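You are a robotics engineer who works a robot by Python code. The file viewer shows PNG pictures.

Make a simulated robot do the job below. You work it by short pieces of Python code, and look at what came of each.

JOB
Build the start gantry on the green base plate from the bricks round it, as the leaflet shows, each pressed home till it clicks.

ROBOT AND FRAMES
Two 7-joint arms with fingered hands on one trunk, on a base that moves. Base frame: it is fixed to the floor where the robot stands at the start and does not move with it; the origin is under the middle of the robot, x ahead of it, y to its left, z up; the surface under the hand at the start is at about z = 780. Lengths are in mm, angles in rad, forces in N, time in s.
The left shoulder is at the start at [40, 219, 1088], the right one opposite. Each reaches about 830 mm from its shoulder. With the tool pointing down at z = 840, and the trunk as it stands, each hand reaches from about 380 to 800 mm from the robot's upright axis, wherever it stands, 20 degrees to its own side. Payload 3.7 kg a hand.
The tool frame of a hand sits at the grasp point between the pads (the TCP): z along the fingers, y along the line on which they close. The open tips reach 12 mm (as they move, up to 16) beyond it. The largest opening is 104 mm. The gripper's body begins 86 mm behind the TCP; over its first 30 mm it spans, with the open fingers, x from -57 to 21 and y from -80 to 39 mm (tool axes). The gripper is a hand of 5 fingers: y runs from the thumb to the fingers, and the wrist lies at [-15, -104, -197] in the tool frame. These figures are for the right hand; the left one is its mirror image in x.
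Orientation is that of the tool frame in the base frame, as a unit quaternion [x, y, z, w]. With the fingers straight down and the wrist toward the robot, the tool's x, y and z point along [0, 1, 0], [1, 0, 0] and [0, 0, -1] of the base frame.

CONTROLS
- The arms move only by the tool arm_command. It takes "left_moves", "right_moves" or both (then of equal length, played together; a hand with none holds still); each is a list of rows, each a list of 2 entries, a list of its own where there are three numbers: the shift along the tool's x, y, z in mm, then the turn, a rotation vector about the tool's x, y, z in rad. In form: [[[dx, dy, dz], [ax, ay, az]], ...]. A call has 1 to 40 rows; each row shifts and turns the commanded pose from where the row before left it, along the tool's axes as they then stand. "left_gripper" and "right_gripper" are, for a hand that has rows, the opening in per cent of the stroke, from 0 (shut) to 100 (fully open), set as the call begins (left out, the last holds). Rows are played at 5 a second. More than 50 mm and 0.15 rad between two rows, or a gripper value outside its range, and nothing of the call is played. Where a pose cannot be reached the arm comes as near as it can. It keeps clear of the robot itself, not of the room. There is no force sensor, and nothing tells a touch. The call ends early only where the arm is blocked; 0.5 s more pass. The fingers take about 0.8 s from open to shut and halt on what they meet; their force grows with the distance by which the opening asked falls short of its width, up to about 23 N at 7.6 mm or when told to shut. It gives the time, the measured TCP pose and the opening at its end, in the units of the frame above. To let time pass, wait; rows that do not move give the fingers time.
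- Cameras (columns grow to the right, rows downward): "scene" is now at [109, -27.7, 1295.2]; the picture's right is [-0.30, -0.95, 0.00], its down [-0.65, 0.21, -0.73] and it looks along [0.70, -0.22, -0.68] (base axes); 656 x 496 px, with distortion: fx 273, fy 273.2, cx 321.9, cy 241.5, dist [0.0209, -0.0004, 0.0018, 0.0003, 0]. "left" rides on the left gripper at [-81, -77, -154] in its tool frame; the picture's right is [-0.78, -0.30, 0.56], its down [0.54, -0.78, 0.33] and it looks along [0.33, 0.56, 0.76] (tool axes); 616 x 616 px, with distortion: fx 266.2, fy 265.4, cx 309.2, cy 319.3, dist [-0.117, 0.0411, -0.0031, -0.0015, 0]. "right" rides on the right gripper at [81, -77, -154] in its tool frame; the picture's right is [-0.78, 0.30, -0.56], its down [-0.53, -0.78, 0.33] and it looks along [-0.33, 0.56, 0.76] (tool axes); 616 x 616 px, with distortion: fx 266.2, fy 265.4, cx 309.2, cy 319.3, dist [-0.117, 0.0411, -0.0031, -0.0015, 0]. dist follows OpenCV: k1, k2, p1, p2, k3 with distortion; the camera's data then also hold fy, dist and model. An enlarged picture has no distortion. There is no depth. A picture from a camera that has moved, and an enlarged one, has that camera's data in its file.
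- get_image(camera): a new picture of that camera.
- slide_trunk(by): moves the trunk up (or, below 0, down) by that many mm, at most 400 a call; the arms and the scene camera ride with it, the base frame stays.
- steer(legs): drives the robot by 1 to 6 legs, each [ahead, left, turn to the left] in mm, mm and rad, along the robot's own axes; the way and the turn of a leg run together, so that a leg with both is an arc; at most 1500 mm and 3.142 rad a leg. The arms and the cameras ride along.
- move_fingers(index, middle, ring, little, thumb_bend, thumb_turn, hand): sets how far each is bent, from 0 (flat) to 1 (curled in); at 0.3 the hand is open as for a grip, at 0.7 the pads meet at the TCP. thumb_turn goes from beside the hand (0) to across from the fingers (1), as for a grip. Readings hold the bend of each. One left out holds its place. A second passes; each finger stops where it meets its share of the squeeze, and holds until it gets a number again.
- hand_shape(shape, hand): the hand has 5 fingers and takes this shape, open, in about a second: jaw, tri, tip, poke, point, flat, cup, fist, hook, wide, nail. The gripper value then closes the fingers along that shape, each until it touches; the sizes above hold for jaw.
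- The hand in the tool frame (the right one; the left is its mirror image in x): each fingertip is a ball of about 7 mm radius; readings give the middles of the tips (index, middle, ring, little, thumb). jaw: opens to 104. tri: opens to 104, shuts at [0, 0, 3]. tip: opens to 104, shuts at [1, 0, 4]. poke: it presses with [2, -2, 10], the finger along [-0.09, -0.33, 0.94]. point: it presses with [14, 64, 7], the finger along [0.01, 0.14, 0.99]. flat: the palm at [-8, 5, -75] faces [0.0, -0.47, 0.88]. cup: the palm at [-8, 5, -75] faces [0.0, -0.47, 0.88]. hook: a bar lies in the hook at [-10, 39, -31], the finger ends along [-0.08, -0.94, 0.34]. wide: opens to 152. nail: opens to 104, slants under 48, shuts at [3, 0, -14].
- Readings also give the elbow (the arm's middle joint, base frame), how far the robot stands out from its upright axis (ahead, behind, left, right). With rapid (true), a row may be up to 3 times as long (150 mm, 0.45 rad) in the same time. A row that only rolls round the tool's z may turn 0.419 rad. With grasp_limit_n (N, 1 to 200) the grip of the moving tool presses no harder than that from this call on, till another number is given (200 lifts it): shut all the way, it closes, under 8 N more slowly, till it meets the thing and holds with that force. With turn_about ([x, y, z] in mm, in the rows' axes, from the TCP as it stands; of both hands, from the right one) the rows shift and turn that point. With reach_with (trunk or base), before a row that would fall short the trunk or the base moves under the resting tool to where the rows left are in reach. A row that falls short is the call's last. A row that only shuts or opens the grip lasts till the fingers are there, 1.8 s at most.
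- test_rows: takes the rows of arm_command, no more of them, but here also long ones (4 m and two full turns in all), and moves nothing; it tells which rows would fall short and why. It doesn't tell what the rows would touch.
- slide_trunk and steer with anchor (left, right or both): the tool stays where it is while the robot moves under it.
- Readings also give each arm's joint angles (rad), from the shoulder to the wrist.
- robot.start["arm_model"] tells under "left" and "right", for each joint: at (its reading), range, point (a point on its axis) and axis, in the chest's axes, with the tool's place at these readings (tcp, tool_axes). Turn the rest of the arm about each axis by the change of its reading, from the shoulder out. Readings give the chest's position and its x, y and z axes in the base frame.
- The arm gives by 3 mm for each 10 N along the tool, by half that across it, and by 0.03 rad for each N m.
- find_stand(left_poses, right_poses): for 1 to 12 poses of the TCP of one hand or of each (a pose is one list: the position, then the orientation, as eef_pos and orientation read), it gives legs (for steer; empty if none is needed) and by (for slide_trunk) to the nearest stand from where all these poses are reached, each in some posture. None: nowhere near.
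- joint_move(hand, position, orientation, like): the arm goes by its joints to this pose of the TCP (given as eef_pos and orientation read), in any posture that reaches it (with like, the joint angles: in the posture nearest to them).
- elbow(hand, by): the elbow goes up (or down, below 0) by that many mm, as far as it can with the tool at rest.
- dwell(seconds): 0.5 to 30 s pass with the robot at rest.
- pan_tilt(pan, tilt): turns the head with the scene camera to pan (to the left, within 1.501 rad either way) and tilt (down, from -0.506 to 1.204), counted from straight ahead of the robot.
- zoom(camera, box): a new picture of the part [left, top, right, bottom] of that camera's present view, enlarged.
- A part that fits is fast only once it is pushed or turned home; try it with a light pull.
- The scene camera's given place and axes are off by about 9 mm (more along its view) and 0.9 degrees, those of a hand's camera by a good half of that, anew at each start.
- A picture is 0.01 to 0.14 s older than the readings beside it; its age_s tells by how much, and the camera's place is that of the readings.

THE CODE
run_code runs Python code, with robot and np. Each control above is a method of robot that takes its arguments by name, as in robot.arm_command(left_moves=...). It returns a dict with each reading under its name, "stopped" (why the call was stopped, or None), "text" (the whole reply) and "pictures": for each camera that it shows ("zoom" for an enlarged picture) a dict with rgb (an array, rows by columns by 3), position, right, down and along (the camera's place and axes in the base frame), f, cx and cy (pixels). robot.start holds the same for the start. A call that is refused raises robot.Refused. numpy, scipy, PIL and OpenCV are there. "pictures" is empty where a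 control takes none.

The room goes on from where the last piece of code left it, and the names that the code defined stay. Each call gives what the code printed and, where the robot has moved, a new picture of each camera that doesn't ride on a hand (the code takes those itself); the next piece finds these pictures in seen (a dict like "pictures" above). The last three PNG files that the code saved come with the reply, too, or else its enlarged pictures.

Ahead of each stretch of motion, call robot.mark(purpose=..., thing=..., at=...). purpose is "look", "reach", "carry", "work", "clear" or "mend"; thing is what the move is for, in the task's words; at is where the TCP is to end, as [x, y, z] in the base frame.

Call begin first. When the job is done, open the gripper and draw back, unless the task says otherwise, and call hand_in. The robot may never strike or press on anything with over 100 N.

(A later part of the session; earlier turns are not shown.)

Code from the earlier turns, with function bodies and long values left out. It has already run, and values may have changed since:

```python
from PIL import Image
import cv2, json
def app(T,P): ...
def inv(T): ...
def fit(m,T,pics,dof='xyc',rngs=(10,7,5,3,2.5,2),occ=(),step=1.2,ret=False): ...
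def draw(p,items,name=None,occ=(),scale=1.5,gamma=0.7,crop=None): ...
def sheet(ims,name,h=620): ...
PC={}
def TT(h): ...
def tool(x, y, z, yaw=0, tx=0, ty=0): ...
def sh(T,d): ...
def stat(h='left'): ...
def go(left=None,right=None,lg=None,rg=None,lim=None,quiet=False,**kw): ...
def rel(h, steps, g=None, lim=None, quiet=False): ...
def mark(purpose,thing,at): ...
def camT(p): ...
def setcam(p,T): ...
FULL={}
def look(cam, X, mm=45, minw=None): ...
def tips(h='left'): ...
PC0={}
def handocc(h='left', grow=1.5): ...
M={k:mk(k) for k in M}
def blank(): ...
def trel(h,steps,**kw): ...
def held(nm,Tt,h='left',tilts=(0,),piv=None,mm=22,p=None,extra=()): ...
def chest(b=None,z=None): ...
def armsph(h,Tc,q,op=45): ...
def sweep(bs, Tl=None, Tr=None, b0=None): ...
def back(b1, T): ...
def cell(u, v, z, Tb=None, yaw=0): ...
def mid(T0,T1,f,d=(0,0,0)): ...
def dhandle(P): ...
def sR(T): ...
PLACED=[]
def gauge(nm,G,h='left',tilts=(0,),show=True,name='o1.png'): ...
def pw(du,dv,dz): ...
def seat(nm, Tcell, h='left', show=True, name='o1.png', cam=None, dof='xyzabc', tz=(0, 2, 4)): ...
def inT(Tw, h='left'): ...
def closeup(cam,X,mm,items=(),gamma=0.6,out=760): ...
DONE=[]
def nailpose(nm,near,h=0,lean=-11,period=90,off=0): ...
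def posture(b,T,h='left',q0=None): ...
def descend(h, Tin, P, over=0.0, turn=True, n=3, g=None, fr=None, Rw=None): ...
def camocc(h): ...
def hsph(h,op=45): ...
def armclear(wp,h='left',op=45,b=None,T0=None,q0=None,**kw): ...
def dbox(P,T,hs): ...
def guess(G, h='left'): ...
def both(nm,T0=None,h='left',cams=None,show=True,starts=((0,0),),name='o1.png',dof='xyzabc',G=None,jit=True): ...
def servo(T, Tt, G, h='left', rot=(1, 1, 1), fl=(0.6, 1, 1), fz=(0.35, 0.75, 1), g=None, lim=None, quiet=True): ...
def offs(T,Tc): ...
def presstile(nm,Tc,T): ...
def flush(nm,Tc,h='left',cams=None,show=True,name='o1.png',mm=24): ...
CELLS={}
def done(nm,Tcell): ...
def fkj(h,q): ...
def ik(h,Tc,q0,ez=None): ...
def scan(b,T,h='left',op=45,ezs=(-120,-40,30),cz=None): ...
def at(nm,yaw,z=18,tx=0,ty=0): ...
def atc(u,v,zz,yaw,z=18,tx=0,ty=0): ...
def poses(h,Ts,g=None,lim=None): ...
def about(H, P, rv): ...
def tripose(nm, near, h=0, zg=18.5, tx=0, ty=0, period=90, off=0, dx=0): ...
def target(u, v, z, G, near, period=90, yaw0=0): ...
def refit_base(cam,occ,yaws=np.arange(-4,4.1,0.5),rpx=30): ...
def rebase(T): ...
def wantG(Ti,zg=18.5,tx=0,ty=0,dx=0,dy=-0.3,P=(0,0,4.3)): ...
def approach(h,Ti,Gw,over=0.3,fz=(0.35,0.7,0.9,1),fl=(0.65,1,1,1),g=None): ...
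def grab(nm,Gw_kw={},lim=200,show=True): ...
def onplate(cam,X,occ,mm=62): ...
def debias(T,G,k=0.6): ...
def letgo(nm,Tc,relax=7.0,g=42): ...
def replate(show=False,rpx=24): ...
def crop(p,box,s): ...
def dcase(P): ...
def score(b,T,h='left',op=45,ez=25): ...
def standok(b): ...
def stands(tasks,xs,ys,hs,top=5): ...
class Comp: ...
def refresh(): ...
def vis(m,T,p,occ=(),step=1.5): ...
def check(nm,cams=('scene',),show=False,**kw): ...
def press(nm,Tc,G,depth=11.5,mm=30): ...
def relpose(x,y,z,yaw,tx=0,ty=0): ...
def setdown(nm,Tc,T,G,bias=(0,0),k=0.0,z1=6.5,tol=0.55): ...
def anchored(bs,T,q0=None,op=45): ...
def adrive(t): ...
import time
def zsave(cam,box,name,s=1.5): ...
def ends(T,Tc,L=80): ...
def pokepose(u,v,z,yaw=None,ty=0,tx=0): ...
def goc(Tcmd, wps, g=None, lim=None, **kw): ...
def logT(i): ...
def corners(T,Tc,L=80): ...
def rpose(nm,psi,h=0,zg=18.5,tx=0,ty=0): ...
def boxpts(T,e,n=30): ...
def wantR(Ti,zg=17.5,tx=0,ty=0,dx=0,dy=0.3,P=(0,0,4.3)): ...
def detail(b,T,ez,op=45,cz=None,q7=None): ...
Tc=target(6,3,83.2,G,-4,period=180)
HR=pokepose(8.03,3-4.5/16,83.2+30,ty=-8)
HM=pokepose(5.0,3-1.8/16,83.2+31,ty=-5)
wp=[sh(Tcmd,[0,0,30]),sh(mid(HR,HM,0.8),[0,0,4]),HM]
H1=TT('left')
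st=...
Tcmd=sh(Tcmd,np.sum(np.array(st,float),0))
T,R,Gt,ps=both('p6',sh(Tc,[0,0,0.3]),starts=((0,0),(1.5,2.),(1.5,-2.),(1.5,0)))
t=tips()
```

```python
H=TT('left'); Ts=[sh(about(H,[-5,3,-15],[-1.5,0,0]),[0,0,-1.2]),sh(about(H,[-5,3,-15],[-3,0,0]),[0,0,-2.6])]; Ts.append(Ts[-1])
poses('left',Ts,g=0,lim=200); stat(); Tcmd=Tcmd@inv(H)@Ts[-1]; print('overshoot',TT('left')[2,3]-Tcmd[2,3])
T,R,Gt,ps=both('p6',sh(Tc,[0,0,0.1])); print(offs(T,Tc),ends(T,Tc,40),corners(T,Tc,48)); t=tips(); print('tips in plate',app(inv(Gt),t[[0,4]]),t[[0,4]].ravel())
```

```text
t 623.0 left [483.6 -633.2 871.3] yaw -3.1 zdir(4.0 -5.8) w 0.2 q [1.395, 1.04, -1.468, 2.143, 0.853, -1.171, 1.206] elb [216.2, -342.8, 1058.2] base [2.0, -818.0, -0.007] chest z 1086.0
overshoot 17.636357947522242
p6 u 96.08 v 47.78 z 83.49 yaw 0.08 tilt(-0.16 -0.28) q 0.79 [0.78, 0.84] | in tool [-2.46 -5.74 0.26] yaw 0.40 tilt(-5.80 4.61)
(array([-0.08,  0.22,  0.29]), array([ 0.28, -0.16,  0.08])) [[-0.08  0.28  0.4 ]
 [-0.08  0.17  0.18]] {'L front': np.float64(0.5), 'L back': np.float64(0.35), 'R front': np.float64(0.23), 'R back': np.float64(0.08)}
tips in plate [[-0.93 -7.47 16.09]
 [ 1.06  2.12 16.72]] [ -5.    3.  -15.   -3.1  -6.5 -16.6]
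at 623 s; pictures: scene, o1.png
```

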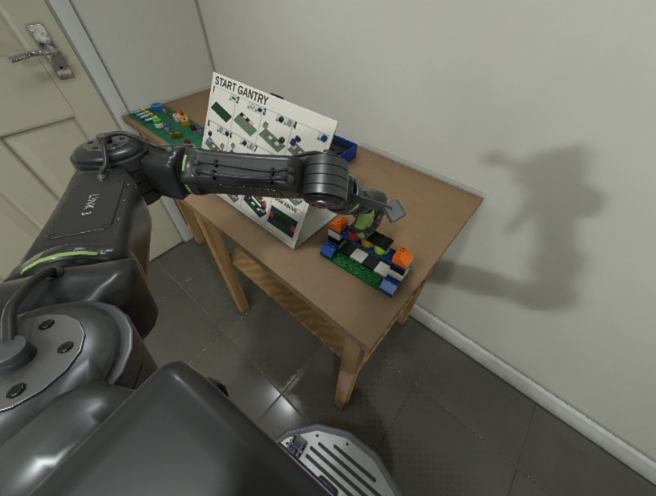

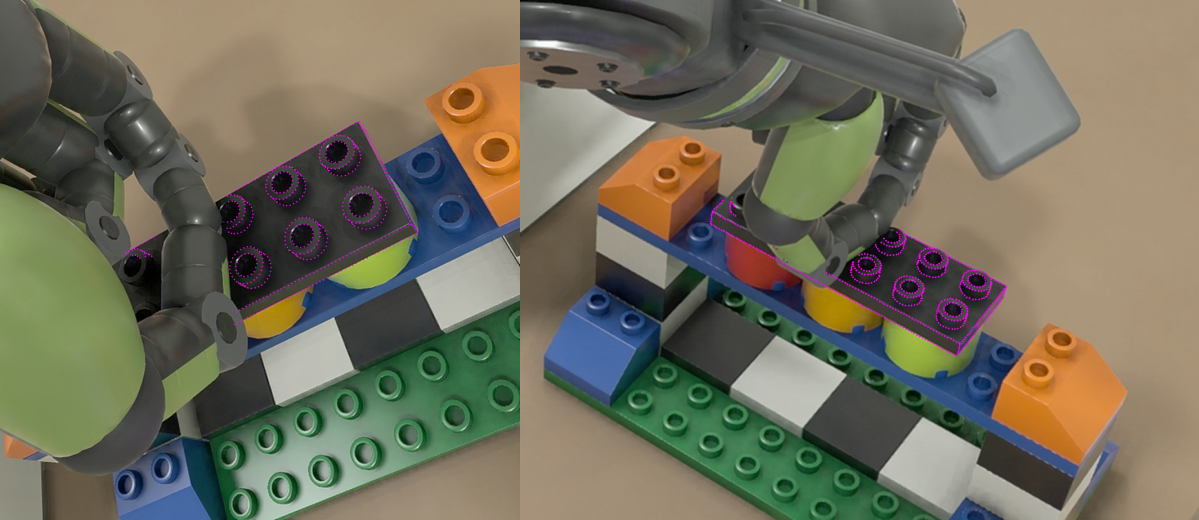

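```python
Hu=pokepose(4.2,3,83.2+62,ty=-8); mark('clear','black plate',Hu)
goc(Tcmd,[sh(Tcmd,[0,0,38]),Hu],g=0,v=22,acc=11,vend=8,blend=12)
T,R,Gt,ps=both('p6',sh(Tc,[0,0,0.1])); print(offs(T,Tc),corners(T,Tc,48))
d,a=flush('p6',Tc,mm=50,name='o2.png')
for cam in ('left','scene'): flush('p6',Tc,cams=(cam,),show=False)
for nm in ('red','yellow','green','orangeA','orangeB','p12'): 
    DONE.append('p6'); CELLS['p6']=inv(PC['base'][1])@Tc; PC0.setdefault('p6',PC['p6']); refresh(); check(nm); DONE.remove('p6'); refresh()
```

```text
t 624.4 left [479.1 -604.7 916.5] yaw -3.4 zdir(-0.1 -7.7) w 0.2 q [1.482, 1.121, -1.381, 2.101, 1.127, -1.206, 1.031] elb [196.7, -325.6, 1077.3] base [2.0, -818.0, -0.007] chest z 1085.5
p6 u 96.20 v 47.82 z 83.46 yaw -0.05 tilt(0.10 -0.05) q 0.85 [0.77, 0.84] | in tool [-23.75 -2.64 49.15] yaw -0.01 tilt(-7.71 0.37)
(array([-0.2 ,  0.18,  0.26]), array([ 0.05,  0.1 , -0.05])) {'L front': np.float64(0.19), 'L back': np.float64(0.16), 'R front': np.float64(0.36), 'R back': np.float64(0.33)}
p6 u 96.00 v 48.00 z 83.14 yaw 0.00 tilt(-0.07 0.06) q 0.81 [0.77, 0.84] | in tool [-23.51 -2.46 49.43] yaw -0.05 tilt(-7.87 0.26)
   p6: height -0.06 tilt -0.06 -0.07 | height only -0.07 (q 0.81)
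p6 u 96.00 v 48.00 z 82.99 yaw 0.00 tilt(0.01 0.18) q 0.79 [0.77] | in tool [-23.49 -2.46 49.59] yaw -0.05 tilt(-7.79 0.14)
   p6: height -0.21 tilt -0.18 0.01 | height only -0.24 (q 0.79)
p6 u 96.00 v 48.00 z 83.21 yaw 0.01 tilt(-0.10 -0.31) q 0.88 [0.84] | 
   p6: height 0.01 tilt 0.31 -0.10 | height only 0.02 (q 0.87)
red u 64.00 v 48.00 z 64.46 yaw -90.01 tilt(-0.29 1.85) q 0.81 [0.86] | 
   red: height 0.46 tilt 0.29 -1.85 | height only 0.03 (q 1.00)
yellow u 96.00 v 48.00 z 64.08 yaw -90.01 tilt(0.68 -0.57) q 0.94 [0.85] | 
   yellow: height 0.08 tilt -0.68 0.57 | height only 0.26 (q 0.94)
green u 128.00 v 48.00 z 64.22 yaw -180.00 tilt(-0.62 -0.22) q 0.96 [0.85] | 
   green: height 0.22 tilt -0.22 0.62 | height only 0.23 (q 0.98)
orangeA u 176.00 v 48.00 z 64.03 yaw 179.99 tilt(0.19 0.12) q 0.86 [0.84] | 
   orangeA: height 0.03 tilt 0.12 -0.19 | height only -0.01 (q 0.85)
orangeB u 16.00 v 48.00 z 64.23 yaw 0.01 tilt(-0.70 0.42) q 0.93 [0.88] | 
   orangeB: height 0.23 tilt -0.42 -0.70 | height only -0.08 (q 0.93)
p12 u 96.00 v 48.00 z 57.52 yaw 0.00 tilt(-0.11 -0.13) q 0.72 [0.86] | 
   p12: height -0.08 tilt 0.13 -0.11 | height only -0.04 (q 0.73)
at 624 s; pictures: scene, o1.png, o2.png
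```

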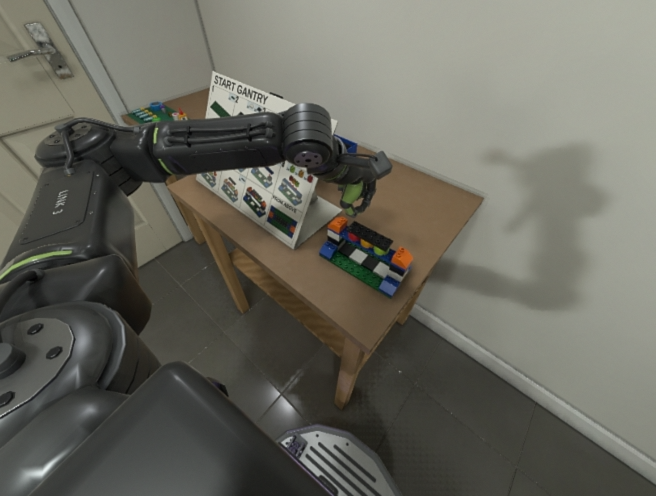

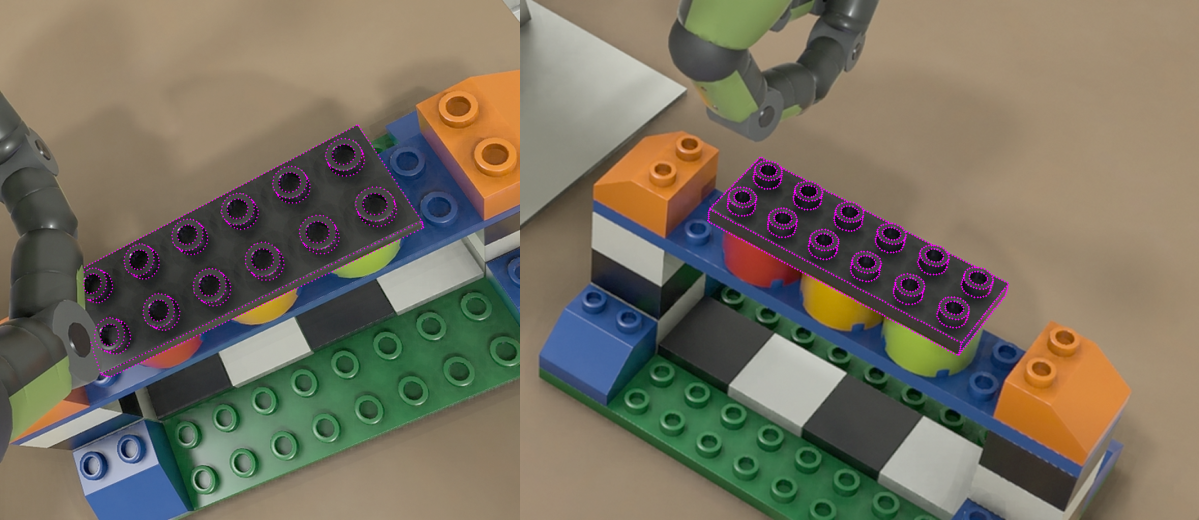

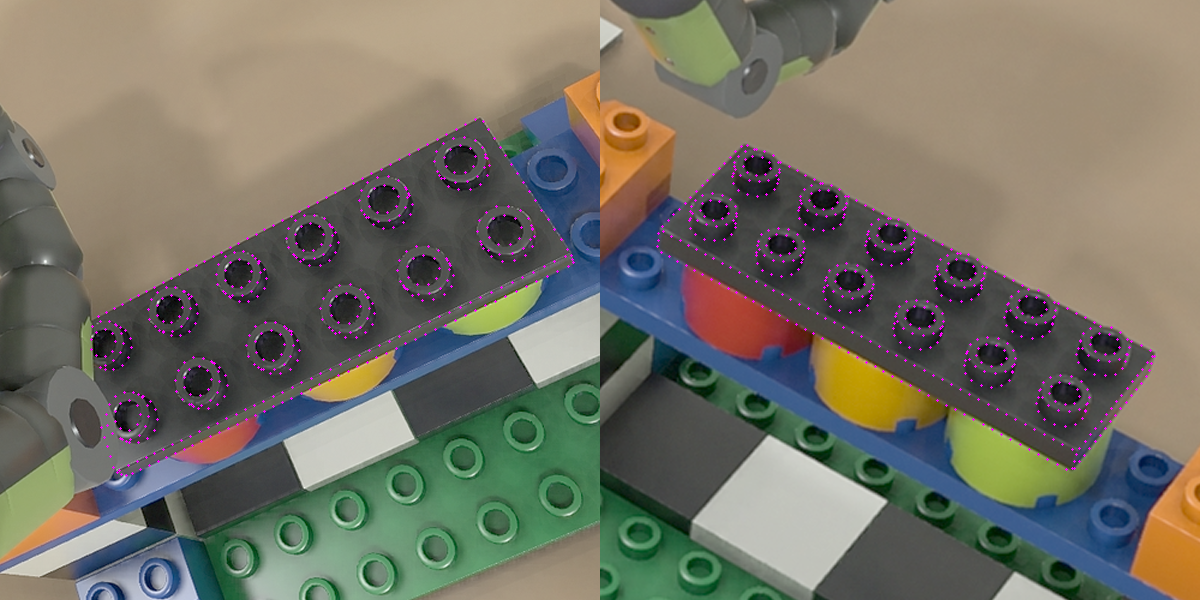

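```python
done('p6',Tc)
H0=TT('left'); Hf=tool(345,-590,1020,0); wp=[sh(H0,[-12,-4,45]),Hf]; armclear(wp,op=104)
mark('clear','start gantry',Hf); go(left=wp,lg=100,blend=30)
replate()
for nm in list(DONE):
    try: check(nm,cams=('scene',))
    except Exception as e: print(nm,'not measurable',e)
X=app(PC['base'][1],[[a*96,b*48,z] for a in(-1,1) for b in(-1,1) for z in (0,95)])
p=look('scene',X,12); Image.fromarray(draw(p,[],scale=1.6)).save('o1.png')
p=look('left',X,12)
if p is not None: Image.fromarray(draw(p,[],scale=1.4)).save('o2.png')
```

```text
{'hand leaf': (50, 0, 18)} ik err 0.0 end elbow [ 163.86 -307.92 1123.11] q [ 1.81  1.23 -1.19  2.47  1.48 -1.68  1.22]
t 626.2 left [345.5 -589.1 1020.3] yaw 0.1 zdir(-0.2 0.2) w 96.9 q [1.801, 1.234, -1.178, 2.468, 1.487, -1.681, 1.206] elb [159.4, -309.8, 1121.8] base [2.0, -818.0, -0.007] chest z 1086.6
plate [474.61 -635.07 780.39] yaw 86.72 tilt(0.00 0.00) 0.85 was [475.03 -635.17 780.39] yaw 86.62 tilt(0.00 0.00)
btileA u 48.00 v 48.00 z 0.17 yaw 90.00 tilt(-0.32 0.38) q 0.91 [0.89] | 
   btileA: height 0.17 tilt -0.32 0.38 | height only 0.06 (q 0.74)
wtileA u 80.00 v 48.00 z 0.18 yaw 0.00 tilt(-0.40 0.58) q 0.98 [0.86] | 
   wtileA: height 0.18 tilt -0.58 -0.40 | height only 0.06 (q 0.98)
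btileB u 112.00 v 48.00 z 0.27 yaw 0.00 tilt(-0.84 0.83) q 0.82 [0.87] | 
   btileB: height 0.27 tilt -0.83 -0.84 | height only 0.15 (q 0.64)
wtileB u 144.00 v 48.00 z 0.20 yaw -0.00 tilt(0.23 0.81) q 1.00 [0.86] | 
   wtileB: height 0.20 tilt -0.81 0.23 | height only 0.02 (q 1.00)
bbrickB u 176.00 v 48.00 z 6.40 yaw -90.52 tilt(-3.39 45.71) q 0.60 [0.85] | 
   bbrickB: height 6.40 tilt 3.29 -53.03 | height only -0.69 (q 0.52)
wbrickC u 16.00 v 48.00 z -8.42 yaw -90.67 tilt(-5.48 1.45) q 0.52 [0.89] | 
   wbrickC: height -8.42 tilt 5.50 -1.42 | height only 0.20 (q 0.83)
blueB u 16.00 v 16.00 z 0.65 yaw 90.00 tilt(-0.46 -0.13) q 0.66 [0.9] | 
   blueB: height 0.65 tilt -0.46 -0.13 | height only 0.27 (q 0.70)
blueD u 176.00 v 80.00 z 0.25 yaw -90.00 tilt(0.27 1.11) q 0.79 [0.86] | 
   blueD: height 0.25 tilt -0.27 -1.11 | height only 0.24 (q 0.83)
blueC u 16.00 v 80.00 z -1.77 yaw -90.58 tilt(5.71 -0.42) q 1.00 [0.89] | 
   blueC: height -1.77 tilt -5.72 0.39 | height only 0.31 (q 1.00)
blueA u 176.00 v 16.00 z -1.60 yaw 89.94 tilt(1.15 -3.73) q 0.81 [0.85] | 
   blueA: height -1.60 tilt 1.15 -3.74 | height only 0.18 (q 0.68)
bbrickC u 16.00 v 48.00 z 18.71 yaw -0.01 tilt(0.38 -2.80) q 0.94 [0.89] | 
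   bbrickC: height -0.49 tilt 2.81 0.38 | height only 0.23 (q 0.88)
wbrickA u 176.00 v 48.00 z 17.98 yaw -0.26 tilt(0.19 -3.79) q 0.78 [0.86] | 
   wbrickA: height -1.22 tilt 3.80 0.20 | height only -0.01 (q 0.65)
wbrickB u 16.00 v 48.00 z 38.19 yaw -90.00 tilt(-0.23 -0.56) q 0.95 [0.89] | 
   wbrickB: height -0.21 tilt 0.23 0.56 | height only 0.07 (q 0.97)
bbrickA u 176.00 v 48.00 z 39.13 yaw -90.02 tilt(0.12 0.92) q 0.92 [0.85] | 
   bbrickA: height 0.73 tilt -0.12 -0.92 | height only 0.47 (q 0.88)
p12 u 96.00 v 48.00 z 57.45 yaw 0.01 tilt(-0.04 -0.77) q 0.81 [0.87] | 
   p12: height -0.15 tilt 0.77 -0.04 | height only -0.00 (q 0.77)
green u 128.00 v 48.00 z 64.35 yaw -180.00 tilt(-0.72 0.23) q 0.96 [0.86] | 
   green: height 0.35 tilt 0.23 0.72 | height only 0.25 (q 0.98)
yellow u 96.00 v 48.00 z 63.95 yaw -90.01 tilt(0.51 -0.62) q 0.97 [0.86] | 
   yellow: height -0.05 tilt -0.51 0.62 | height only 0.12 (q 0.97)
red u 64.00 v 48.00 z 64.29 yaw -90.00 tilt(-0.39 1.21) q 0.97 [0.87] | 
   red: height 0.29 tilt 0.39 -1.21 | height only -0.02 (q 0.97)
orangeA u 176.00 v 48.00 z 64.04 yaw 179.99 tilt(0.21 0.06) q 0.87 [0.86] | 
   orangeA: height 0.04 tilt 0.06 -0.21 | height only 0.01 (q 0.86)
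orangeB u 16.00 v 48.00 z 64.06 yaw 0.01 tilt(-0.57 0.16) q 0.92 [0.89] | 
   orangeB: height 0.06 tilt -0.16 -0.57 | height only -0.15 (q 0.91)
p6 u 96.00 v 48.00 z 83.15 yaw 0.00 tilt(-0.06 -0.14) q 0.92 [0.84] | 
   p6: height -0.05 tilt 0.14 -0.06 | height only -0.03 (q 0.92)
at 687 s; pictures: scene, o1.png, o2.png
```

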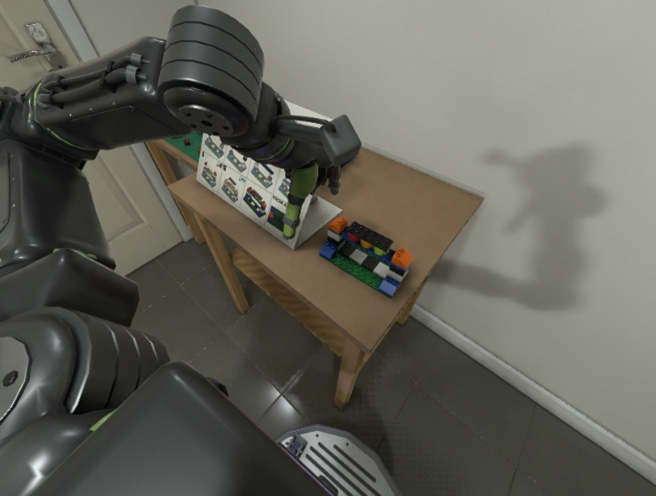

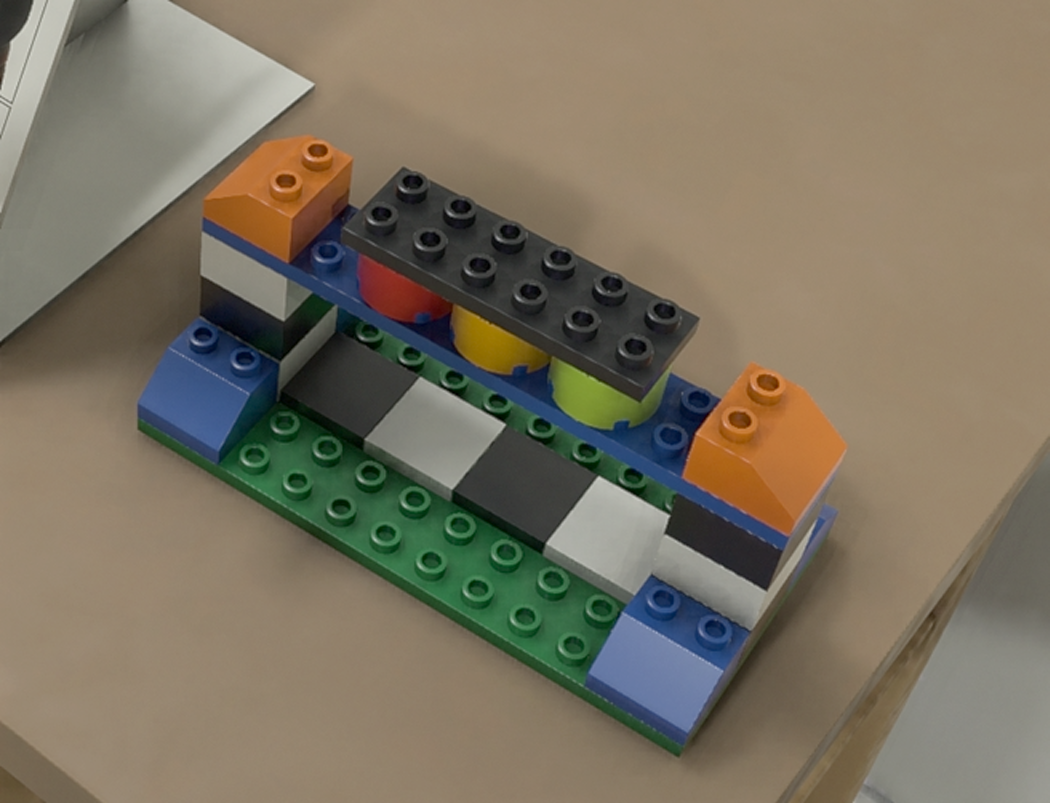

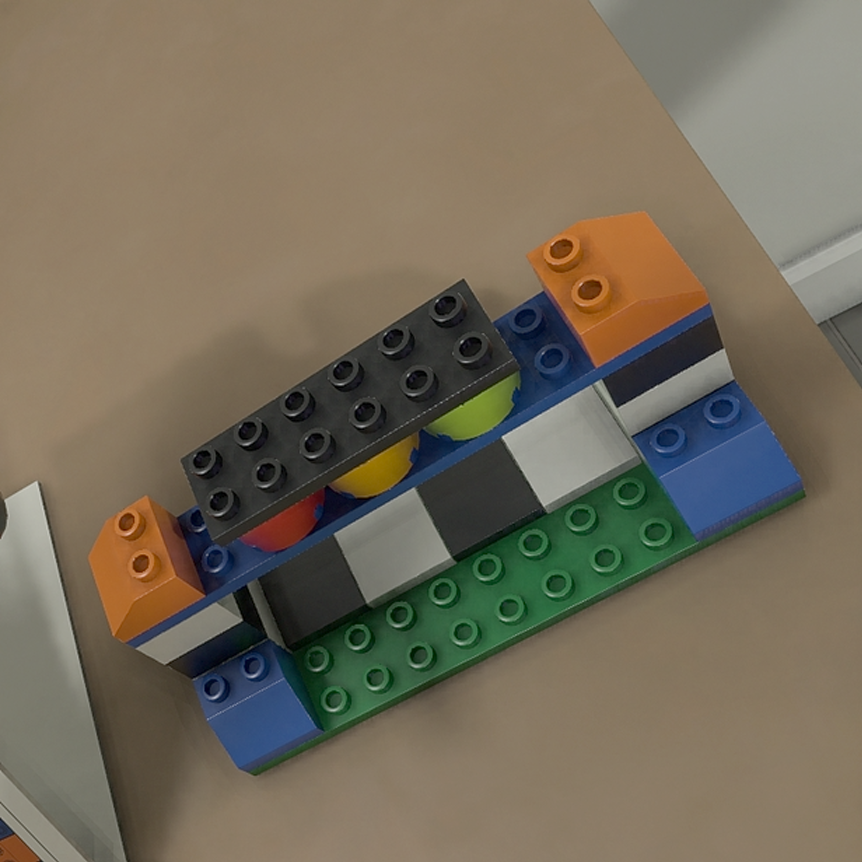

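```python
Tb=PC['base'][1]
ims=[closeup('scene',app(Tb,[80,36,14]),24,out=560),closeup('scene',app(Tb,[-80,36,14]),24,out=560),closeup('left',app(Tb,[-80,36,14]),24,out=560)]
sheet(ims,'o1.png',560)
ims=[closeup('scene',app(Tb,[80,14,55]),30,out=560),closeup('scene',app(Tb,[-80,14,55]),30,out=560),closeup('scene',app(Tb,[0,10,82]),50,out=560)]
sheet(ims,'o2.png',560)
for nm in ('blueA','blueB'):
    i=DONE.index(nm); Tq=PC['base'][1]@CELLS[nm]
    for cam in ('scene','left'):
        ho=[handocc(),camocc('left')]; A,q=onplate(cam,app(Tb,[0,0,8]),ho+PLACED,85); p=look(cam,app(inv(A),Tq[:3,3]+[0,0,10]),26); p=setcam(p,A@camT(p))
        occ=ho+[x for j,x in enumerate(PLACED) if j!=i]; Tz,qz=fit(M['slope'],Tq,[p],'z',occ=occ,rngs=(5,3,2)); T3,q3=fit(M['slope'],Tq,[p],'zab',occ=occ,rngs=(4,3,2))
        print(nm,cam,'z %.2f q %.2f'%((Tz-Tq)[2,3],qz),offs(T3,Tq),round(q3,2))
stat()
```

```text
blueA scene z 0.18 q 0.67 (array([ 0.  ,  0.  , -1.56]), array([ 0.96, -3.97, -0.  ])) 0.8
blueA left z 0.11 q 0.89 (array([0.  , 0.  , 0.23]), array([0.15, 0.23, 0.  ])) 0.88
blueB scene z 0.14 q 0.66 (array([0.  , 0.  , 0.46]), array([-0.3 , -0.33, -0.  ])) 0.67
blueB left z 0.06 q 0.78 (array([0.  , 0.  , 0.17]), array([-0.02,  0.38,  0.  ])) 0.77
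t 626.2 left [345.5 -589.1 1020.3] yaw 0.1 zdir(-0.2 0.2) w 96.9 q [1.801, 1.234, -1.178, 2.468, 1.487, -1.681, 1.206] elb [159.4, -309.8, 1121.8] base [2.0, -818.0, -0.007] chest z 1086.6
at 697 s; pictures: o1.png, o2.png
```

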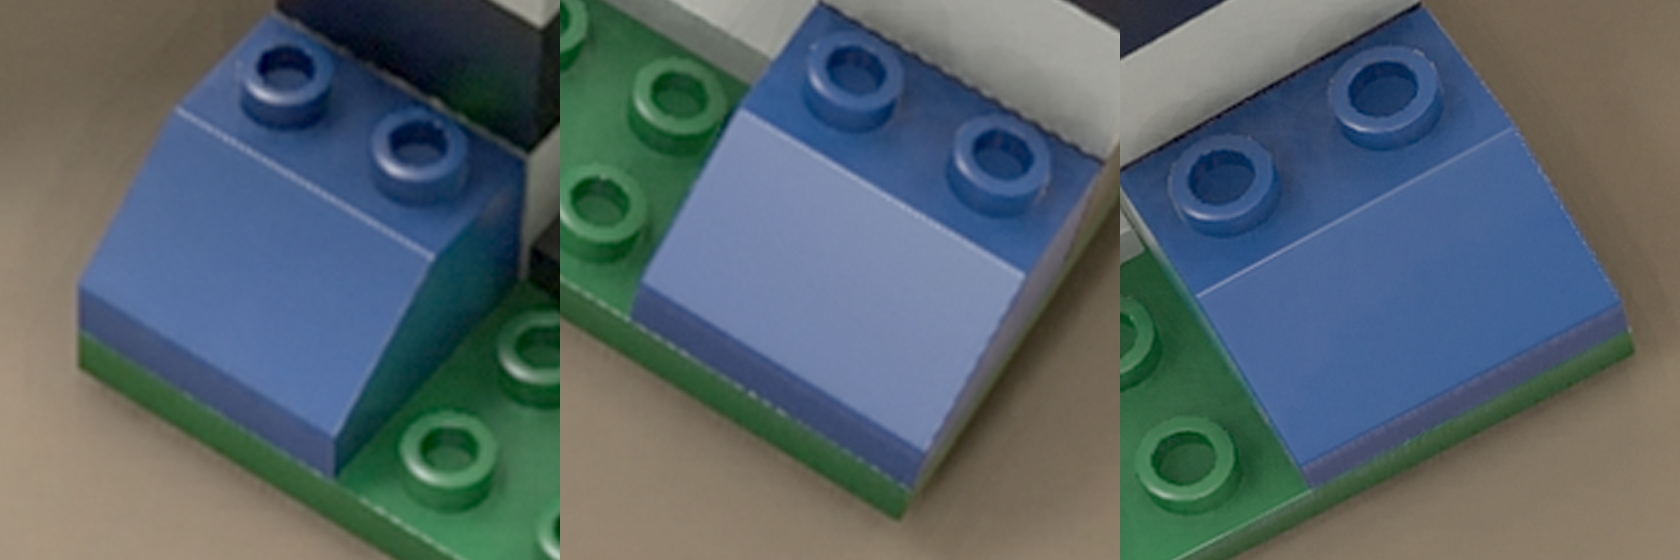

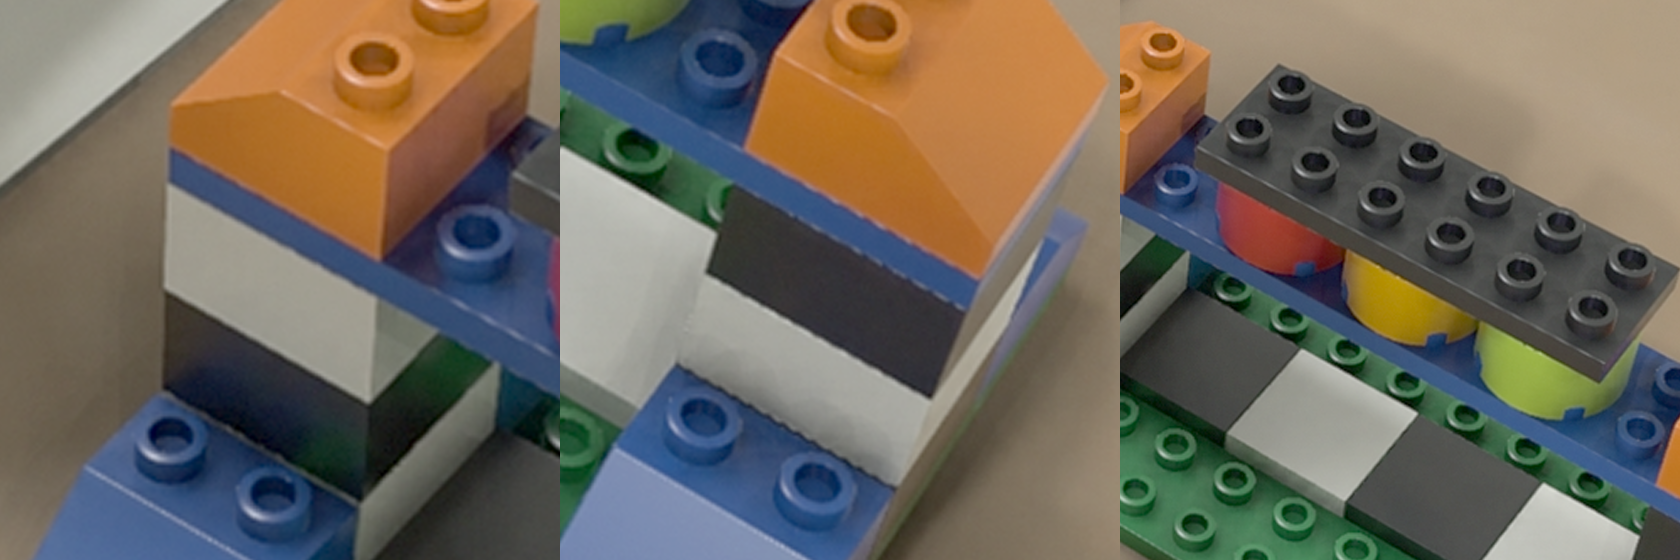

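```python
r=robot.get_image(camera='scene'); print({k:v for k,v in r.items() if k not in('pictures','text')}); print(r['text'][:400])
FULL.clear(); replate()
time.sleep(2); FULL.clear(); replate()
r2=robot.get_image(camera='scene'); a=np.asarray(r['pictures']['scene']['rgb']).astype(float); b=np.asarray(r2['pictures']['scene']['rgb']).astype(float)
d=cv2.GaussianBlur(np.abs(a-b).mean(2),(0,0),2); print('max diff',d.max(),np.unravel_index(d.argmax(),d.shape),'mean',d.mean(), r2.get('t'))
Image.fromarray(np.asarray(robot.get_image(camera='left')['pictures']['left']['rgb']).astype(np.uint8)).save('o1.png')
```

```text
{'stopped': None, 'taken': ''}
taken
plate [474.62 -635.06 780.39] yaw 86.72 tilt(0.00 0.00) 0.85 was [475.03 -635.17 780.39] yaw 86.62 tilt(0.00 0.00)
plate [474.62 -635.06 780.39] yaw 86.72 tilt(0.00 0.00) 0.85 was [475.03 -635.17 780.39] yaw 86.62 tilt(0.00 0.00)
max diff 2.6156082366831566 (np.int64(133), np.int64(176)) mean 0.8103611508791081 None
at 703 s; pictures: o1.png
```

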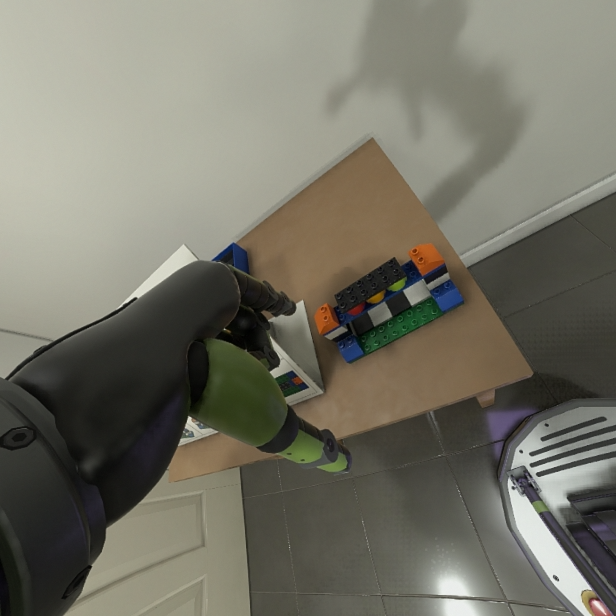

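Request:
hand_in()

```text
Handed in.
```

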